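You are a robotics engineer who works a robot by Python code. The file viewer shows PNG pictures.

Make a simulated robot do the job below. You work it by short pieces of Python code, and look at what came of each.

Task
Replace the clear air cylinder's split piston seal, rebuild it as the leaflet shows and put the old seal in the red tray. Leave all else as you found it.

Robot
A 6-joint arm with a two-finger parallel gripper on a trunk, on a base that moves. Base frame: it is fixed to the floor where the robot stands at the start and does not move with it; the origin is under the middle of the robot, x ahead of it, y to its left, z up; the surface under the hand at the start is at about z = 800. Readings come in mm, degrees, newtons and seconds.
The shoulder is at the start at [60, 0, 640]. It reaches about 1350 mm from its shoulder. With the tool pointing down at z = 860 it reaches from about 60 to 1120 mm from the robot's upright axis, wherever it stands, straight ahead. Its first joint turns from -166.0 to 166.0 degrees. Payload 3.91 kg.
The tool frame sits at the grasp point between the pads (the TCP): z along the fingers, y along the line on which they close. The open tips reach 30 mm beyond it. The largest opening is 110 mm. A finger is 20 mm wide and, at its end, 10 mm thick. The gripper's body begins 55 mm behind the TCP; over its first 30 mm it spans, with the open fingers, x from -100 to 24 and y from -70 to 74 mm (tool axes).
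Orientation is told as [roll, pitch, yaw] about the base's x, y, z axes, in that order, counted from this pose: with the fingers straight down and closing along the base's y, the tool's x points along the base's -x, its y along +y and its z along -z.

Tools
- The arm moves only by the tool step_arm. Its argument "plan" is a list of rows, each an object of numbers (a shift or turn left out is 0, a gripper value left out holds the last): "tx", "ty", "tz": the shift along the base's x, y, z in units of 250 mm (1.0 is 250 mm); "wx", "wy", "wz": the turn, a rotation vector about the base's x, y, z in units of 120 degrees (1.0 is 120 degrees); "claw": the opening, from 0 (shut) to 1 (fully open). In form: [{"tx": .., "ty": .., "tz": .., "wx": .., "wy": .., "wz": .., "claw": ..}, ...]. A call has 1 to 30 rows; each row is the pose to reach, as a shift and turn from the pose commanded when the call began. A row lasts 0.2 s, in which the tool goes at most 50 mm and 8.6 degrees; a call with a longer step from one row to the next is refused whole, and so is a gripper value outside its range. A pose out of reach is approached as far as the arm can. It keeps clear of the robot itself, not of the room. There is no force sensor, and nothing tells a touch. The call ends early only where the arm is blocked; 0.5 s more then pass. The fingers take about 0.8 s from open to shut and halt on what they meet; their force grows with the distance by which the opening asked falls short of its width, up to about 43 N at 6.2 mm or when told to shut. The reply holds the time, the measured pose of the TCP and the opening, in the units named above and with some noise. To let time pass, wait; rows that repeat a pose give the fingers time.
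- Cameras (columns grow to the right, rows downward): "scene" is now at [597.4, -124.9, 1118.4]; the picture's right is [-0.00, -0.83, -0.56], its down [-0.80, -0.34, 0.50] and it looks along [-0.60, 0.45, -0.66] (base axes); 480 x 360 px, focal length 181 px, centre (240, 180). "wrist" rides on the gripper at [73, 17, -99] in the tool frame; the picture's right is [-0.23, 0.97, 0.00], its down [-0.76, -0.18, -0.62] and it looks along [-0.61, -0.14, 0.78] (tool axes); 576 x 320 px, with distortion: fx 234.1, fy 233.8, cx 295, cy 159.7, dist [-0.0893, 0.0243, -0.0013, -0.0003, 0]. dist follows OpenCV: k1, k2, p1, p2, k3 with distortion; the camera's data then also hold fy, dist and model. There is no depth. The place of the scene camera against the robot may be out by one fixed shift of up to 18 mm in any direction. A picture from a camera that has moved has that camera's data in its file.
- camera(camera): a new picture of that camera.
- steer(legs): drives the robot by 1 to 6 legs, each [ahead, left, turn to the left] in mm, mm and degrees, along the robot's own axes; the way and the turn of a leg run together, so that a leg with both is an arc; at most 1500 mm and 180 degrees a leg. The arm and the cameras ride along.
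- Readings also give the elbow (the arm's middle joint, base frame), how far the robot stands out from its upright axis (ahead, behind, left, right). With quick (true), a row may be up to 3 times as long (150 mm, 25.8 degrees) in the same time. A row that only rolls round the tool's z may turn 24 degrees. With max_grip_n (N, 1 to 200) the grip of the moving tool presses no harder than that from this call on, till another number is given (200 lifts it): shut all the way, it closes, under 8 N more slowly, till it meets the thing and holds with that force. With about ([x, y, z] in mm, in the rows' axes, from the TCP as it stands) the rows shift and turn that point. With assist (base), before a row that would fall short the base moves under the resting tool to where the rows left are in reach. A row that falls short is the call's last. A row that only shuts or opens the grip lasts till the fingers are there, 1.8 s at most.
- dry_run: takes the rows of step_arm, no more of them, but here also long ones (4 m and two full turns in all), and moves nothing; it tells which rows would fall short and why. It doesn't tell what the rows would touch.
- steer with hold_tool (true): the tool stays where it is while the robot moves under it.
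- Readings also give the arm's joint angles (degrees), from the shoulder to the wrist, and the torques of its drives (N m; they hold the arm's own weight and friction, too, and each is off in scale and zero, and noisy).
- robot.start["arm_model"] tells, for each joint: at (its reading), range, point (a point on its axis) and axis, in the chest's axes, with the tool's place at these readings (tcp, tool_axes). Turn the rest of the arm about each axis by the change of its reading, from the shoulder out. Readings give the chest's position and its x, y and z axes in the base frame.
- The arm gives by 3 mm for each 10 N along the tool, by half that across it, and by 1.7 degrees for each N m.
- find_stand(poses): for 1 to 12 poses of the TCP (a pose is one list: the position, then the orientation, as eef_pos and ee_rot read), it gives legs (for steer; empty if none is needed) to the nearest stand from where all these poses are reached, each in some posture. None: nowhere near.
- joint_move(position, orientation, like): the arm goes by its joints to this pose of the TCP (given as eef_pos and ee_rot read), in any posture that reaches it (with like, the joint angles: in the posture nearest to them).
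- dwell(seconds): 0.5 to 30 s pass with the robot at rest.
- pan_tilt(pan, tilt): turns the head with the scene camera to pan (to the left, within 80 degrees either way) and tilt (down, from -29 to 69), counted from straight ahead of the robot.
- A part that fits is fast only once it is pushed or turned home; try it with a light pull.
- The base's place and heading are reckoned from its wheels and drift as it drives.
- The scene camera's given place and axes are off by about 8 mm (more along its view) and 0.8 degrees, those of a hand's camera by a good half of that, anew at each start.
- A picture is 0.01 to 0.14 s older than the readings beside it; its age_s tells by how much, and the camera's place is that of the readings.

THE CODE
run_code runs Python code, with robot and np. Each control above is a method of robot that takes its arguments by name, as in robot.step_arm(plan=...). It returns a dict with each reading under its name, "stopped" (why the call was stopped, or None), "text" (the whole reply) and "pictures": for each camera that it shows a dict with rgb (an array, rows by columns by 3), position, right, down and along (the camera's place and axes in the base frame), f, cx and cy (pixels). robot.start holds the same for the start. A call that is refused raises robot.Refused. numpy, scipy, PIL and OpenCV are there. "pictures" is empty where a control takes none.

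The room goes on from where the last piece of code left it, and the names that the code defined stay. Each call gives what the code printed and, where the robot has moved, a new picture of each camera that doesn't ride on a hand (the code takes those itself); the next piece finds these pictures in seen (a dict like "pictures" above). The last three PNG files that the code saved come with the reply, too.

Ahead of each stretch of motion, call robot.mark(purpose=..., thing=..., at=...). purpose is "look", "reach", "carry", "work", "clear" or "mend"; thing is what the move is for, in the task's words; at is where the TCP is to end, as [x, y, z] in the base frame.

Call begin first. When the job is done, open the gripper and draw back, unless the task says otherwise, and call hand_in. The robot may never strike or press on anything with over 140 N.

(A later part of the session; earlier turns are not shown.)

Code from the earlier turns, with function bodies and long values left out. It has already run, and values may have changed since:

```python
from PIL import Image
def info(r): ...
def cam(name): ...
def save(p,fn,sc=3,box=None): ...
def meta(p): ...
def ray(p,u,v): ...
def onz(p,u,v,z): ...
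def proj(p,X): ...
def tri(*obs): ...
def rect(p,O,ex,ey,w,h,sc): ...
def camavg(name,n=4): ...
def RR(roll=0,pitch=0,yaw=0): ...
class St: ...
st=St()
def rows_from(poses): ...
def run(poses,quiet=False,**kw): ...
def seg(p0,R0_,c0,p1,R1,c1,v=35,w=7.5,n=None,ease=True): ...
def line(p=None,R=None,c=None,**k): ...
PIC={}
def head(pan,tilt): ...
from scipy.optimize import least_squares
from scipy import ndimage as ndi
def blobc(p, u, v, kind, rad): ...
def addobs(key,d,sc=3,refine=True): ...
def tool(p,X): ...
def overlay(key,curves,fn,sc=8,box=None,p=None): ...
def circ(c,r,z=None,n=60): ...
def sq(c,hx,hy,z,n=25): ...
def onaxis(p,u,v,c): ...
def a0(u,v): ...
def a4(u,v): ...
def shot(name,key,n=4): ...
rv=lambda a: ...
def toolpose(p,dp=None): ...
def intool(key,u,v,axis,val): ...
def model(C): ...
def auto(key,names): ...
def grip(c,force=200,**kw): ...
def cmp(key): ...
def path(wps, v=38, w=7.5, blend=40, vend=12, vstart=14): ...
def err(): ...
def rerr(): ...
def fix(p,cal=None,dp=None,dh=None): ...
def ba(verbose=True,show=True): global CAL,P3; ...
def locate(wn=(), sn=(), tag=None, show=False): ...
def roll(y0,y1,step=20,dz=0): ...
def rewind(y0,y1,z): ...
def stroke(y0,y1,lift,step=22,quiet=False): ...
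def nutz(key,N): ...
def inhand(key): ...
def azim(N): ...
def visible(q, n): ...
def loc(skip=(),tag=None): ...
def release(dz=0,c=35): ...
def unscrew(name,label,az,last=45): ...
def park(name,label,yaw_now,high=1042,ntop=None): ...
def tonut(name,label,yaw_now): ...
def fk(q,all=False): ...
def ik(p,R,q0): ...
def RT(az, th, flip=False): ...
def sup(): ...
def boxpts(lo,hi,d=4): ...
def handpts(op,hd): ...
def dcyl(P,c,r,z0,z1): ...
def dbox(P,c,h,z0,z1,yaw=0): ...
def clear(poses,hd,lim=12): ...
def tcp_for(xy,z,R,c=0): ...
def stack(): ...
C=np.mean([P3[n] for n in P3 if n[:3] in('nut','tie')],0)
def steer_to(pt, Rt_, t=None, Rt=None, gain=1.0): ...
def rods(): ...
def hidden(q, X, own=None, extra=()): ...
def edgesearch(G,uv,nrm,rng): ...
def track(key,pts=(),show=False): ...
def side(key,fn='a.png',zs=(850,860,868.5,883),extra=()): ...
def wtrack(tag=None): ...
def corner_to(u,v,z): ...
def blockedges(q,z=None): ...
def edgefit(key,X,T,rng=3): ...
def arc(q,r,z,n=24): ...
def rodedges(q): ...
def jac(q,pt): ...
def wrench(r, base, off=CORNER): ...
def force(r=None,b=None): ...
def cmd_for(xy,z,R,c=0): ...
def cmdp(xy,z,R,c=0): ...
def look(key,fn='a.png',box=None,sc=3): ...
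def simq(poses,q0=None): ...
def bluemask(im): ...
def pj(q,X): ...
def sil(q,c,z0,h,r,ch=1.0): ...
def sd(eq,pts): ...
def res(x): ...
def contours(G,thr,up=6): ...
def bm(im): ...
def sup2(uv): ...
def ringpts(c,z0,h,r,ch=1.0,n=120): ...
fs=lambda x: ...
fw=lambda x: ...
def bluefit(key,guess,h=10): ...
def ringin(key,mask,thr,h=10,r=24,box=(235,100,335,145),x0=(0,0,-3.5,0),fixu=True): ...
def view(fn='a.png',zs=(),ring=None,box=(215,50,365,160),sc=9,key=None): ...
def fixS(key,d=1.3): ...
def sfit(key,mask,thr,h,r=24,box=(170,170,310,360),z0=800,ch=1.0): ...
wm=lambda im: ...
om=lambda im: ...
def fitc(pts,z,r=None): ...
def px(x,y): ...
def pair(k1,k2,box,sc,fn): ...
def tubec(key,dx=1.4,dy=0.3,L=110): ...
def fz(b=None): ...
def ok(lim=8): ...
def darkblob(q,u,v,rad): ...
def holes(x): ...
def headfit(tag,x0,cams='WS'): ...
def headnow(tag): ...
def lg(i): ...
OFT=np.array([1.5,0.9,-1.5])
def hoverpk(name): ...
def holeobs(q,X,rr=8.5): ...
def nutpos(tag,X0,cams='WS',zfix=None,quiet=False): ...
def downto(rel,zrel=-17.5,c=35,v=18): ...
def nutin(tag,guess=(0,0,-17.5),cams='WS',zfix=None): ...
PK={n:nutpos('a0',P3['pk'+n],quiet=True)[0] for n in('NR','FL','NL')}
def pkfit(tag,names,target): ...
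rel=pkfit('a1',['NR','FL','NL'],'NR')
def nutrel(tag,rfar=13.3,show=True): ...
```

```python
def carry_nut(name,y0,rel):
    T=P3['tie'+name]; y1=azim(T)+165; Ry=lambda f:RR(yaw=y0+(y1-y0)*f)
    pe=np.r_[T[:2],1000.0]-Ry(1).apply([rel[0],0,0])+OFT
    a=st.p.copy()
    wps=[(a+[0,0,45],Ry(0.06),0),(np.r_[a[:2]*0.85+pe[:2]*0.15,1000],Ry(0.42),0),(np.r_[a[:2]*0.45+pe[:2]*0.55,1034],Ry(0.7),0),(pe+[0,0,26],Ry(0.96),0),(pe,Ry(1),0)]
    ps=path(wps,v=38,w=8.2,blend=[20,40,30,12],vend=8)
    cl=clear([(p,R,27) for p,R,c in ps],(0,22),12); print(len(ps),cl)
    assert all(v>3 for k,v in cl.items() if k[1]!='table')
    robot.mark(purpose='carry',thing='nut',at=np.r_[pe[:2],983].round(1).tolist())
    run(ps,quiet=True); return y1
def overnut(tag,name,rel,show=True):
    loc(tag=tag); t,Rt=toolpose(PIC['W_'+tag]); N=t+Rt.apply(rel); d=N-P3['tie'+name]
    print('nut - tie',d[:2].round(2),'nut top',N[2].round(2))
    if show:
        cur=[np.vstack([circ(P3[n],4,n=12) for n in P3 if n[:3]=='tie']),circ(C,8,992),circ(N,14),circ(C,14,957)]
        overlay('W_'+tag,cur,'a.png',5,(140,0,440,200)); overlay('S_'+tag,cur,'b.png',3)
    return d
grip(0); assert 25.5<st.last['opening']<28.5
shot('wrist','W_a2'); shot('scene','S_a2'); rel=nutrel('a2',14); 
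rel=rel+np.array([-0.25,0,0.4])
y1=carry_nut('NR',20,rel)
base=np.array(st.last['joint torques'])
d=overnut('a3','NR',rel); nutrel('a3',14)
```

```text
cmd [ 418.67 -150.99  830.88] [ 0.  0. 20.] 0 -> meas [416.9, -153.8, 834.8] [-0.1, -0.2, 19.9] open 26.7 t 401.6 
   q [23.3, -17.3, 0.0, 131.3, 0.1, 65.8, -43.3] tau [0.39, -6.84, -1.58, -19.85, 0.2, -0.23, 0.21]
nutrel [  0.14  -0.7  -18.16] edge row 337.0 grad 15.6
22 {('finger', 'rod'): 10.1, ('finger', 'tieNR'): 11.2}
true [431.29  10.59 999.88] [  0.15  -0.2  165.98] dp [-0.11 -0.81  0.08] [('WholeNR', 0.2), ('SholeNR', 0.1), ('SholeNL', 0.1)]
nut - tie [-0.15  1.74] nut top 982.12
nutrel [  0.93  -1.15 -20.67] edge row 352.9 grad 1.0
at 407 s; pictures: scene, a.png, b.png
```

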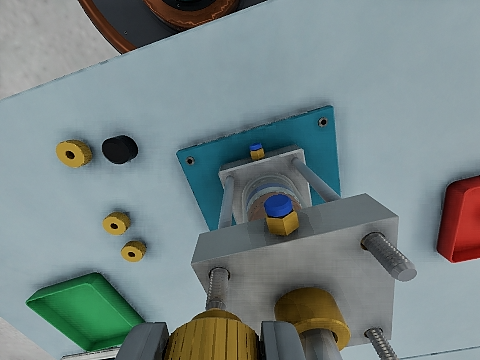

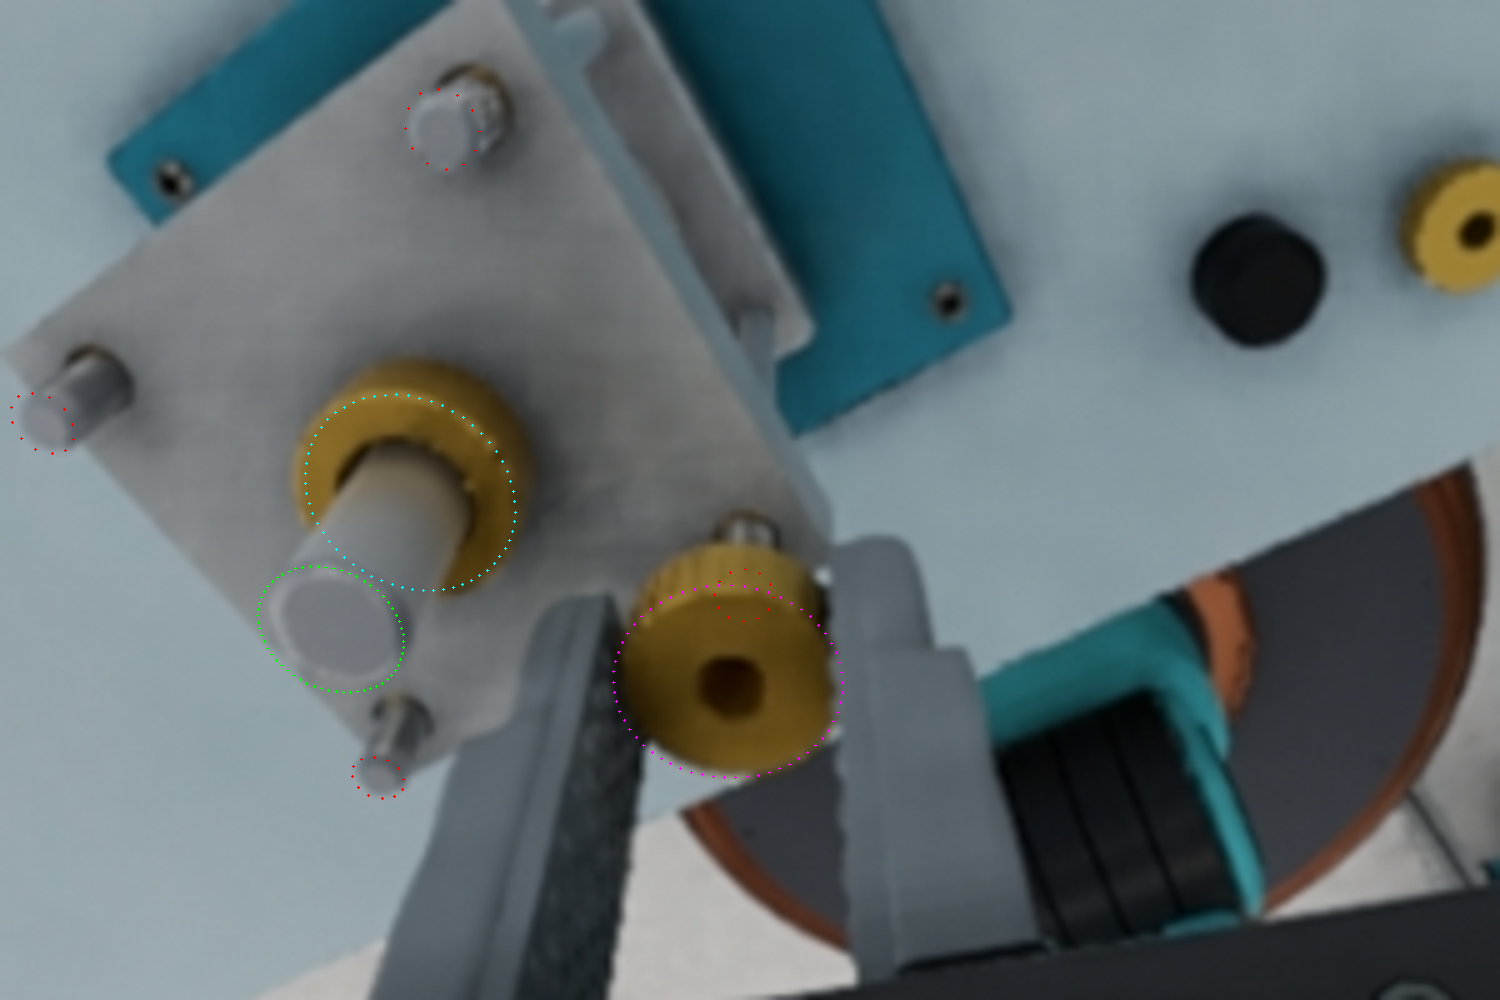

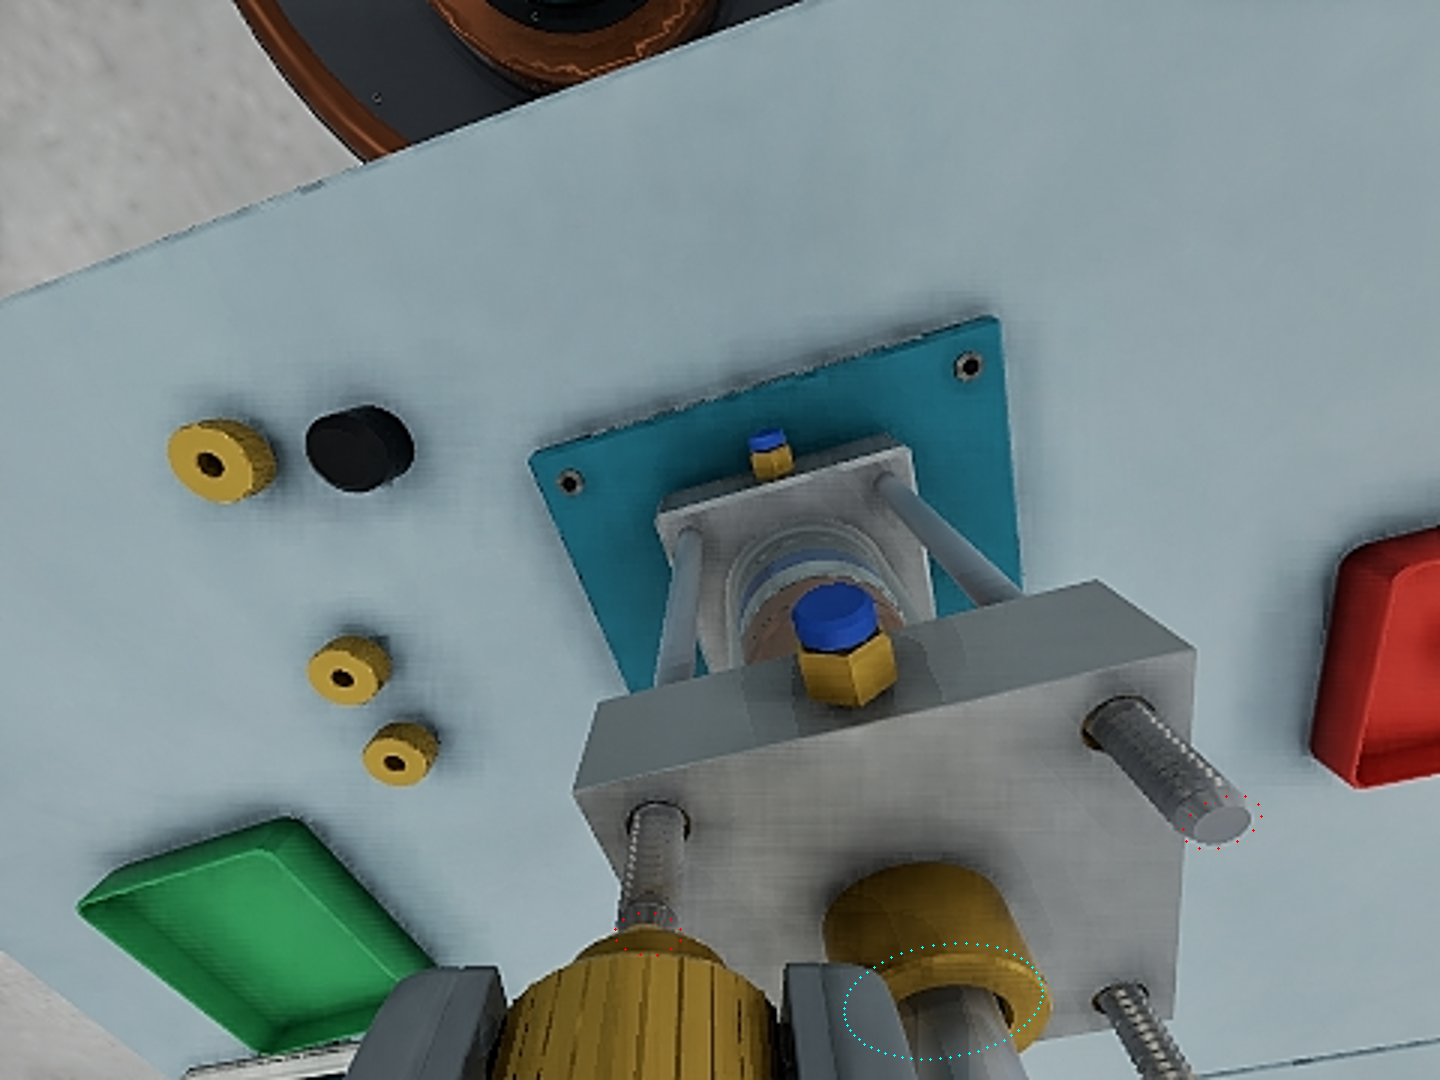

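```python
def seton(d,ntop,extra=1.0):
    p1=st.p+np.array([-d[0],-d[1],-1.5]); p2=p1+[0,0,1.5-(ntop-966.3)-extra]
    return run([(p1,st.R,0)]+seg(p1,st.R,0,p2,st.R,0,v=5),quiet=True)
seton(d,982.12)
ok()
d=overnut('a4','NR',rel)
```

```text
F [-2.4  0.8 -4.2] cmd z 981.7 read [433.2, 10.5, 983.9]
true [432.15   8.77 984.01] [ -0.23  -0.33 166.4 ] dp [-1.05 -1.73  0.11] [('WholeNR', 0.2), ('SholeNR', 0.0), ('SholeNL', 0.0)]
nut - tie [0.69 0.04] nut top 966.26
at 408 s; pictures: scene, a.png, b.png
```

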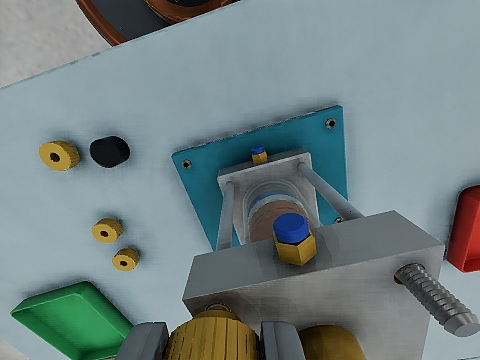

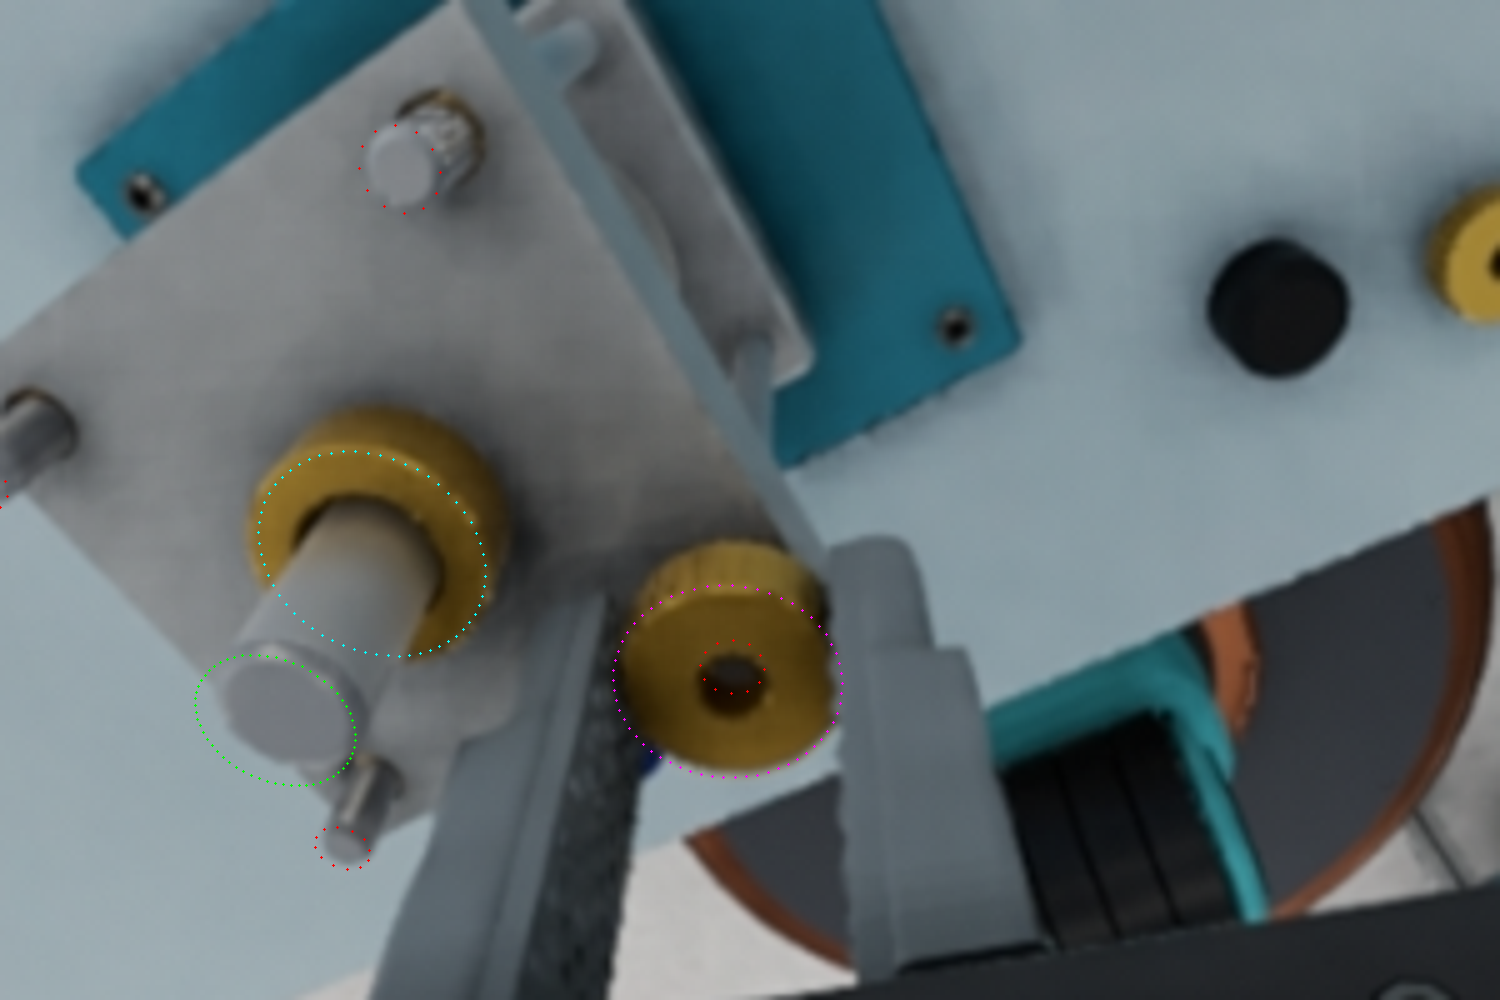

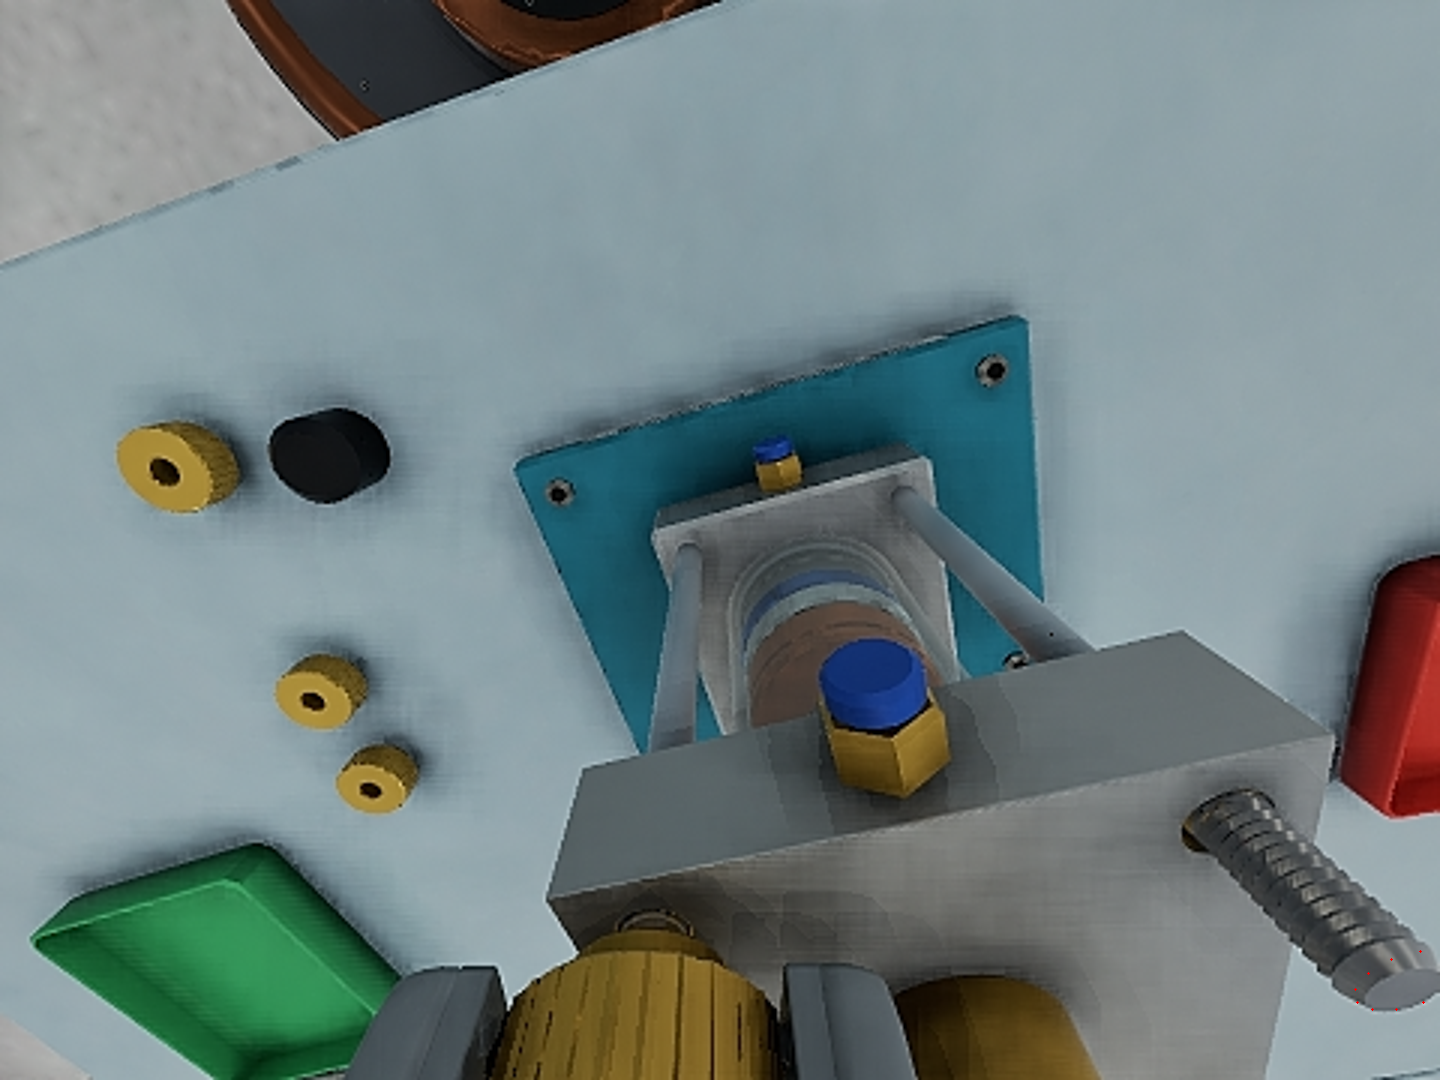

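```python
az=azim(P3['tieNR'])
def turn(y0,y1,dz,step=22,ein=(0.5,),eout=(0.7,0.35),**kw):
    tot=abs(y1-y0); n=max(int(np.ceil(tot/step-sum(ein)-sum(eout))),0)
    w=np.r_[ein,np.ones(n),eout]; s=np.cumsum(w)/w.sum()
    p0=st.p.copy()
    return run([(p0+[0,0,dz*f],RR(yaw=y0+(y1-y0)*f),st.c) for f in s],quiet=True,**kw)
def rep(tag=''):
    L=st.last; yc=st.R.as_euler('xyz',degrees=True)[2]
    print(tag,'open',L['opening'],'pos',L['eef_pos'],'rot',L['ee_rot'],'lag',round((L['ee_rot'][2]-yc+180)%360-180,1),'tau7',L['joint torques'][6],'tau4',L['joint torques'][3],'cmdz',st.p[2].round(1),L['stopped'])
robot.mark(purpose='work',thing='nut',at=np.r_[st.p[:2],979].round(1).tolist())
turn(az+165,az-165,-1.2); rep('s1')
d=overnut('a5','NR',rel)
```

```text
s1 open 26.7 pos [432.2, 9.4, 982.1] rot [-0.2, 0.2, -163.9] lag -0.2 tau7 0.14 tau4 -19.01 cmdz 980.5 None
true [431.77   8.96 982.81] [  -0.17    0.18 -163.82] dp [-0.43 -0.44  0.71] [('WholeNR', 0.2), ('SholeNR', 0.1), ('SholeFR', 0.2), ('SholeNL', 0.2)]
nut - tie [0.08 0.25] nut top 965.06
at 412 s; pictures: scene, a.png, b.png
```

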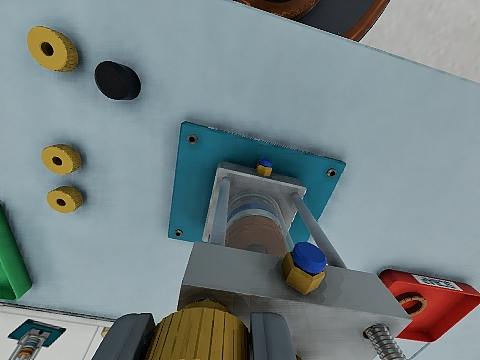

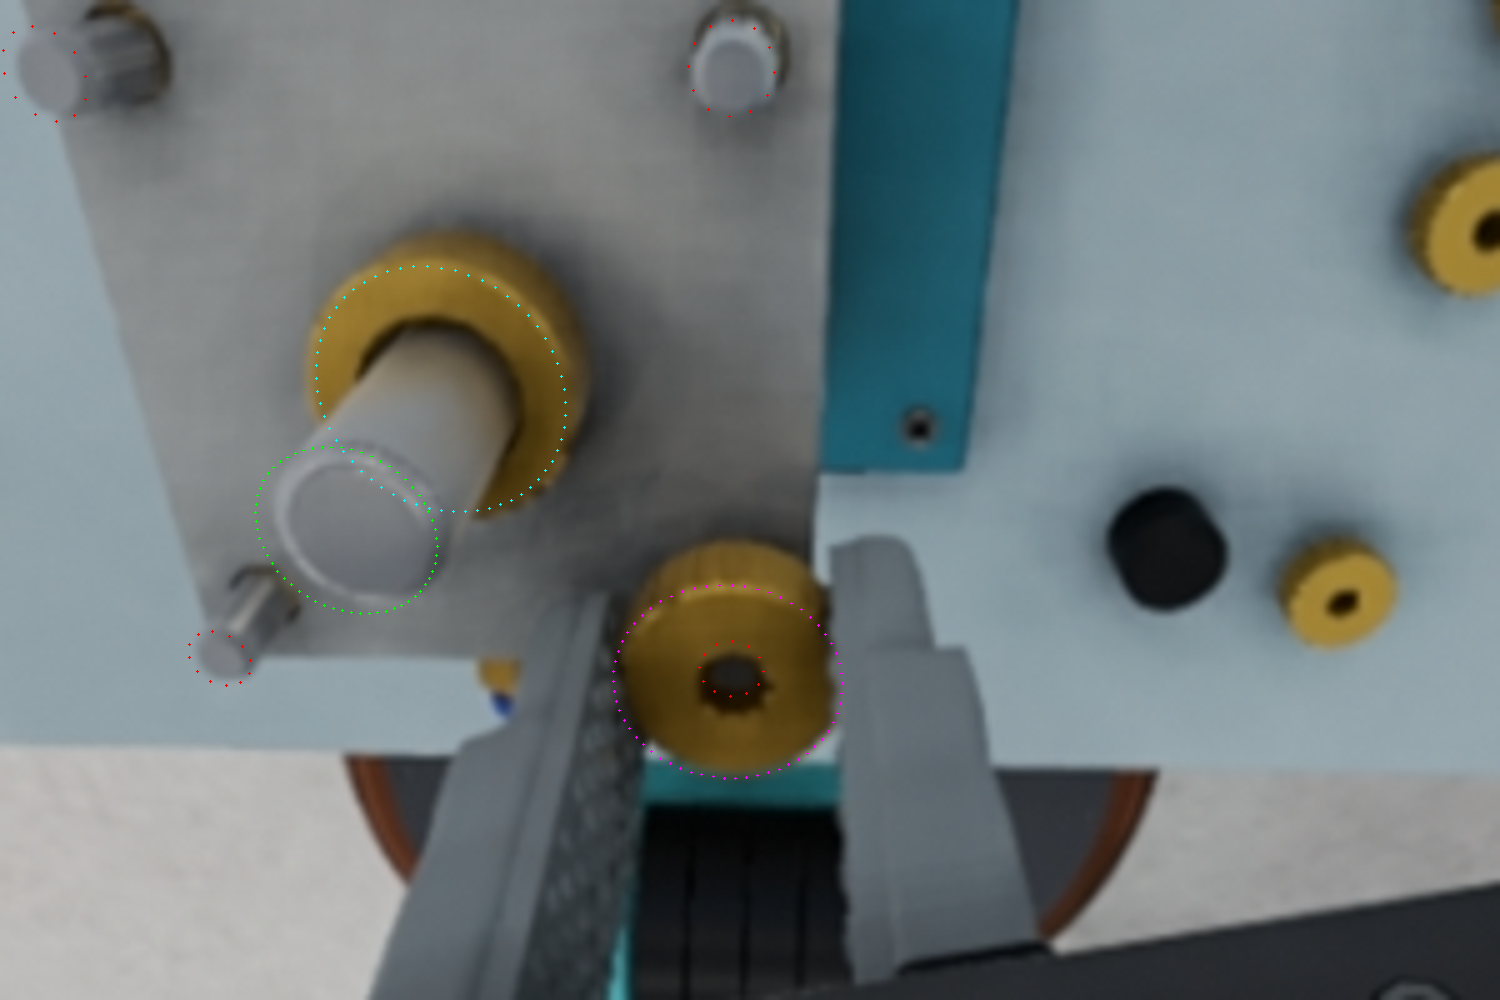

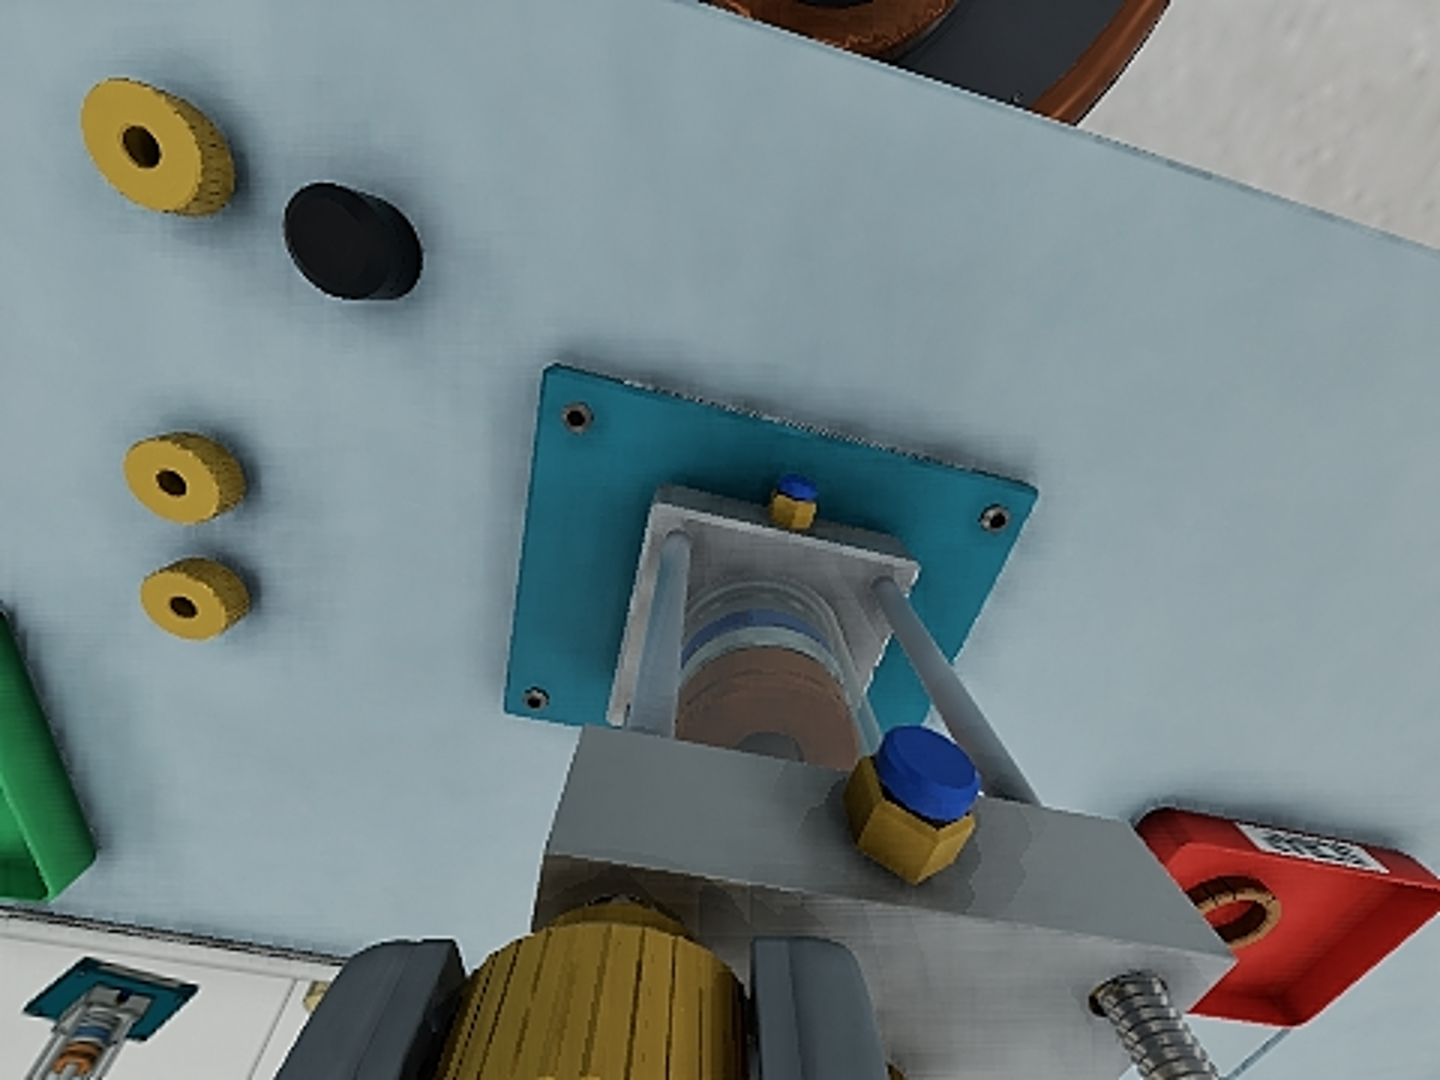

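```python
def back(y0,y1,z):
    p0=st.p.copy(); tot=abs(y1-y0); n=int(np.ceil(tot/23-1)); w=np.r_[0.5,np.ones(n),0.5]; s=np.cumsum(w)/w.sum()
    ps=[(p0,RR(yaw=y0),34)]+[(p0+[0,0,(z-p0[2])*f],RR(yaw=y0+(y1-y0)*f),34) for f in s]
    run(ps,quiet=True)
    run([(st.p,st.R,0)],quiet=True,max_grip_n=200)
    assert 25<st.last['opening']<29, st.last['opening']
for k in(2,3):
    back(az-165,az+165,979.8); rep('grip')
    turn(az+165,az-165,-1.15); rep('s%d'%k)
    loc(tag='a6%d'%k); print('nut top',nutz(st.W,P3['tieNR']))
```

```text
grip open 26.9 pos [432.7, 8.9, 982.1] rot [-0.2, -0.1, 166.5] lag 0.2 tau7 0.23 tau4 -20.58 cmdz 979.8 None
s2 open 26.9 pos [433.4, 9.5, 981.1] rot [-0.1, 0.2, -163.6] lag 0.1 tau7 0.1 tau4 -20.4 cmdz 978.6 None
true [432.38   9.37 980.72] [  -0.11    0.15 -163.57] dp [-1.02 -0.13 -0.38] [('WholeNR', 0.1), ('SholeNR', 0.1), ('SholeFR', 0.1), ('SholeNL', 0.1)]
nut top [431.64   9.32 963.14]
grip open 26.4 pos [431.5, 9.6, 981.2] rot [-0.3, 0.1, 166.4] lag 0.1 tau7 0.02 tau4 -20.51 cmdz 979.8 None
s3 open 26.4 pos [431.7, 10.0, 980.5] rot [-0.2, 0.1, -163.9] lag -0.2 tau7 0.2 tau4 -22.71 cmdz 978.6 None
true [431.19   9.11 980.37] [  -0.17    0.07 -163.87] dp [-0.51 -0.89 -0.13] [('WholeNR', 0.2), ('SholeNR', 0.1), ('SholeFR', 0.0), ('SholeNL', 0.1)]
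nut top [431.64   9.44 962.56]
at 429 s; pictures: scene
```

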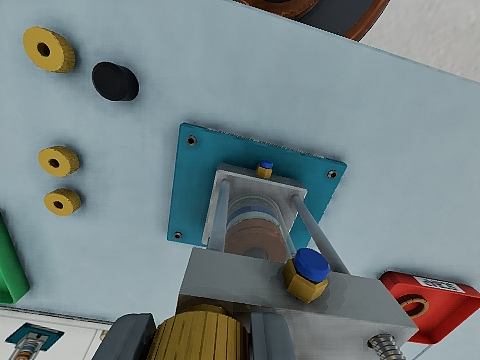

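```python
back(az-165,az+165,979.6); rep('grip')
y=az+165
def tight(): return abs(st.last['joint torques'][6]-0.1)>0.35
for dy in(150,45,45,45,45):
    turn(y,y-dy,-dy/330*1.0,eout=(0.6,)); y-=dy; rep('y%d'%(az+165-y))
    if tight(): break
loc(tag='a7'); print('nut top',nutz(st.W,P3['tieNR']))
```

```text
grip open 26.9 pos [433.6, 10.5, 983.7] rot [-0.1, -0.2, 166.7] lag 0.4 tau7 0.26 tau4 -20.58 cmdz 979.6 None
y150 open 26.9 pos [431.4, 9.8, 981.4] rot [-0.1, -0.1, 15.9] lag -0.4 tau7 -0.09 tau4 -19.94 cmdz 979.1 None
y195 open 26.9 pos [431.5, 10.1, 981.3] rot [0.1, -0.1, -28.8] lag -0.1 tau7 0.04 tau4 -19.71 cmdz 979.0 None
y240 open 26.9 pos [431.8, 10.3, 981.1] rot [-0.1, 0.0, -73.7] lag 0.0 tau7 0.13 tau4 -19.1 cmdz 978.9 None
y285 open 26.9 pos [432.3, 9.5, 981.3] rot [0.0, 0.2, -118.9] lag -0.2 tau7 0.14 tau4 -19.04 cmdz 978.7 None
y330 open 26.9 pos [432.5, 9.3, 981.1] rot [0.1, 0.1, -163.7] lag 0.0 tau7 0.07 tau4 -18.6 cmdz 978.6 None
true [432.06   9.51 981.32] [   0.09    0.09 -163.54] dp [-0.44  0.21  0.22] [('WholeNR', 0.2), ('SholeNR', 0.1), ('SholeFR', 0.3), ('SholeNL', 0.2)]
nut top [431.64   9.46 961.07]
at 440 s; pictures: scene
```

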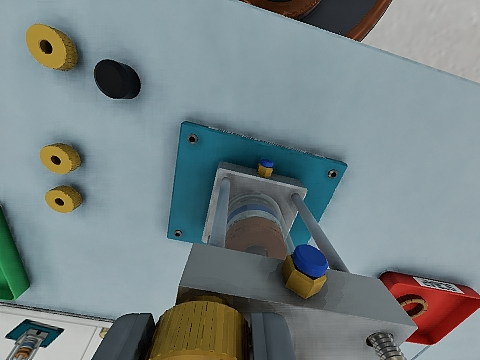

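```python
for k,q in PIC.items():
    if 'rot' in q and abs(abs(q['rot'][2])-163)<6 and abs(q['eef'][0]-432)<5 and abs(q['eef'][1]-9)<5: print(k,q['eef'],q['rot'],q['open'])
```

```text
W6 [ 430.4    7.  1003.4] [  -0.1   -0.2 -162.1] 36.2
S14 [ 430.4    7.  1003.4] [  -0.1   -0.2 -162.1] 36.2
W_11 [432.9   9.9 978.5] [  -0.1   -0.1 -162. ] 36.2
S_11 [432.9   9.9 978.5] [  -0.1   -0.1 -162. ] 36.2
W_13 [432.1   8.6 982. ] [ -0.4  -0.1 162.1] 26.0
S_13 [432.1   8.6 982. ] [ -0.4  -0.1 162.1] 26.0
W_14 [432.1   8.6 982. ] [ -0.4  -0.1 162.2] 26.0
S_14 [432.1   8.6 982. ] [ -0.4  -0.1 162.2] 26.0
W_17 [432.9   9.2 982.9] [  0.1   0.  162.1] 26.6
S_17 [432.9   9.2 982.9] [  0.1   0.  162.1] 26.6
W_20 [431.9   9.  983.4] [ -0.1   0.  162.2] 26.8
S_20 [431.9   9.  983.4] [ -0.1   0.  162.2] 26.8
W_23 [432.6  10.5 987.6] [ -0.2  -0.1 162.2] 26.5
S_23 [432.6  10.5 987.6] [ -0.2  -0.1 162.2] 26.5
W_a3 [431.4  11.4 999.8] [  0.1  -0.2 166. ] 26.7
S_a3 [431.4  11.4 999.8] [  0.1  -0.2 166. ] 26.7
W_a4 [433.2  10.5 983.9] [ -0.3  -0.3 166.4] 26.7
S_a4 [433.2  10.5 983.9] [ -0.3  -0.3 166.4] 26.7
W_a5 [432.2   9.4 982.1] [  -0.2    0.2 -163.9] 26.7
S_a5 [432.2   9.4 982.1] [  -0.2    0.2 -163.9] 26.7
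W_a62 [433.4   9.5 981.1] [  -0.1    0.2 -163.6] 26.9
S_a62 [433.4   9.5 981.1] [  -0.1    0.2 -163.6] 26.9
W_a63 [431.7  10.  980.5] [  -0.2    0.1 -163.9] 26.4
S_a63 [431.7  10.  980.5] [  -0.2    0.1 -163.9] 26.4
W_a7 [432.5   9.3 981.1] [   0.1    0.1 -163.7] 26.9
S_a7 [432.5   9.3 981.1] [   0.1    0.1 -163.7] 26.9
at 440 s; pictures: none, as the robot has not moved
```

```python
def strip(keys,box,sc,fn,cols=3):
    w,h=(box[2]-box[0])*sc,(box[3]-box[1])*sc; rows=(len(keys)+cols-1)//cols
    im=Image.new('RGB',(w*cols,h*rows))
    for i,k in enumerate(keys):
        a=np.clip((PIC[k]['rgb']/255.)**0.7*255,0,255).astype(np.uint8)
        im.paste(Image.fromarray(a).crop(box).resize((w,h),Image.BICUBIC),((i%cols)*w,(i//cols)*h))
    im.save(fn)
strip(['S_11','S_a5','S_a62','S_a63','S_a7'],(160,275,250,340),7,'a.png')
strip(['W_11','W_a5','W_a62','W_a63','W_a7'],(255,100,320,165),9,'b.png')
for k in('W_11','W_13','W_17','W_20','W_a5','W_a62','W_a63','W_a7'): print(k,nutz(k,P3['tieNR']).round(2),toolpose(PIC[k])[0].round(1))
```

```text
W_11 [431.65   8.84 961.55] [432.5   8.6 980.1]
W_13 [431.31   9.02 961.79] [432.4   8.3 981.5]
W_17 [431.47   9.24 962.66] [431.6   8.8 982.9]
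W_20 [431.52   9.31 964.05] [432.4   8.5 983.2]
W_a5 [431.63   9.14 963.8 ] [431.8   9.  982.8]
W_a62 [431.64   9.32 963.14] [432.4   9.4 980.7]
W_a63 [431.64   9.44 962.56] [431.2   9.1 980.4]
W_a7 [431.64   9.46 961.07] [432.1   9.5 981.3]
at 440 s; pictures: a.png, b.png
```

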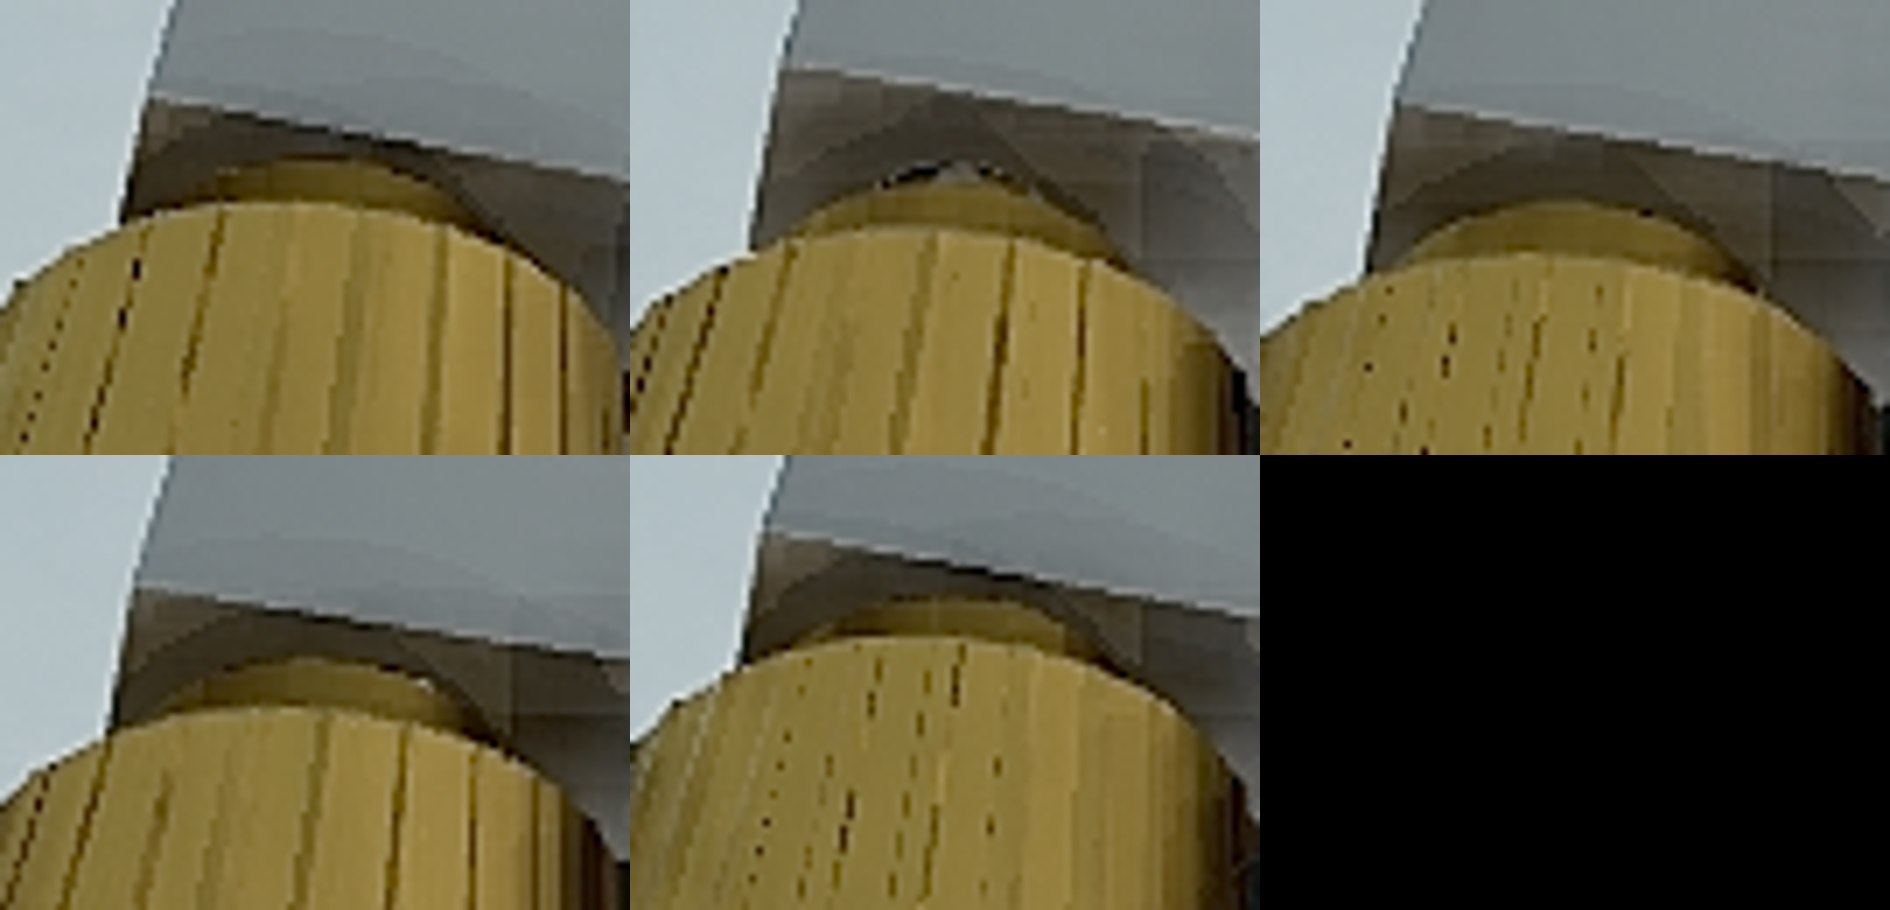

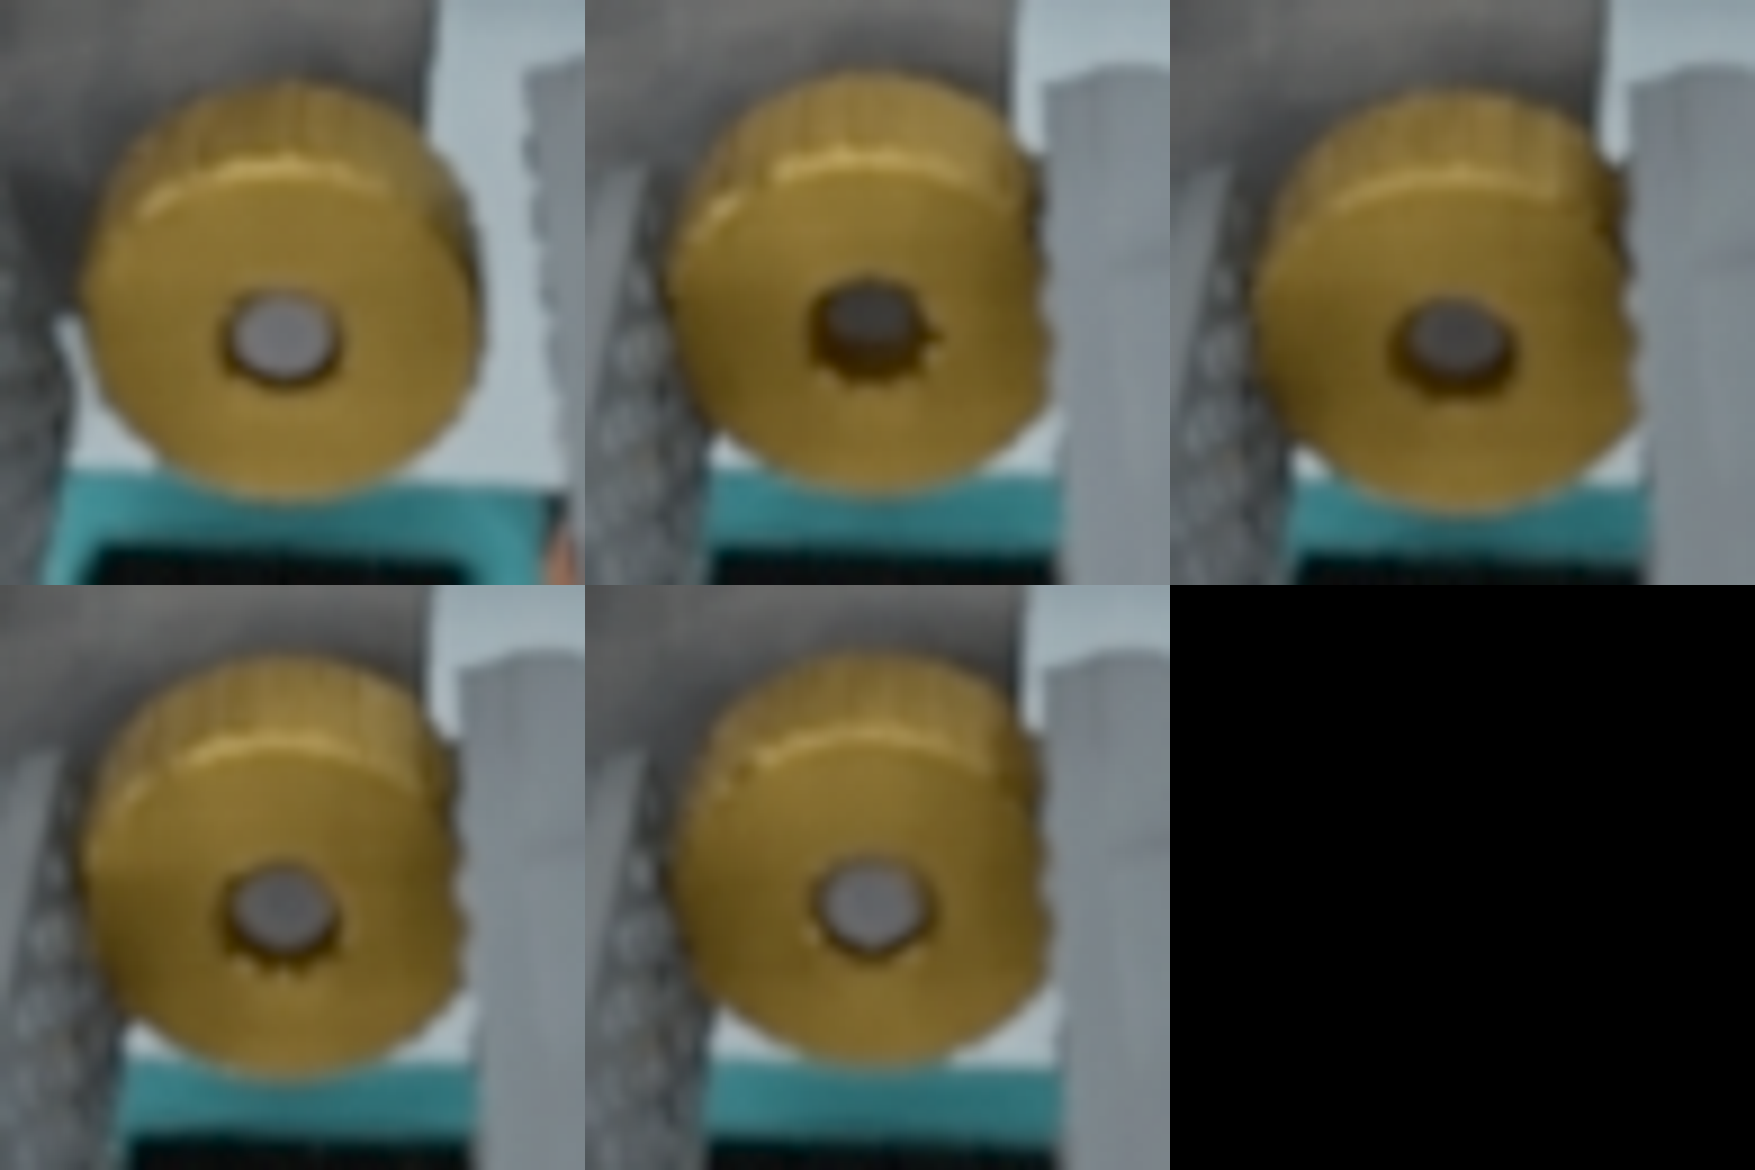

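```python
back(az-165,az-45,979.0); rep('grip'); shot('scene','S_k0',2)
y=az-45; keys=['S_k0']
for i,dy in enumerate((25,25,35,35)):
    turn(y,y-dy,0,ein=(),eout=()); y-=dy; rep('y%d'%(az-45-y)); k='S_k%d'%(i+1); shot('scene',k,2); keys.append(k)
    if tight(): break
strip(keys,(140,270,290,360),4,'a.png')
```

```text
grip open 27.2 pos [432.5, 9.4, 981.1] rot [0.0, 0.2, -43.8] lag -0.1 tau7 0.17 tau4 -21.07 cmdz 979.0 None
y24 open 27.2 pos [432.4, 9.3, 981.0] rot [-0.1, 0.2, -68.5] lag 0.2 tau7 0.06 tau4 -21.72 cmdz 979.0 None
y49 open 27.2 pos [432.2, 9.2, 980.9] rot [-0.2, 0.2, -93.1] lag 0.6 tau7 0.31 tau4 -23.41 cmdz 979.0 None
y85 open 26.5 pos [432.2, 9.4, 981.3] rot [-0.2, -0.1, -128.3] lag 0.4 tau7 0.32 tau4 -22.82 cmdz 979.0 None
y120 open 26.5 pos [431.9, 9.3, 981.4] rot [-0.3, -0.5, -163.1] lag 0.6 tau7 0.57 tau4 -23.8 cmdz 979.0 None
at 446 s; pictures: scene, a.png
```

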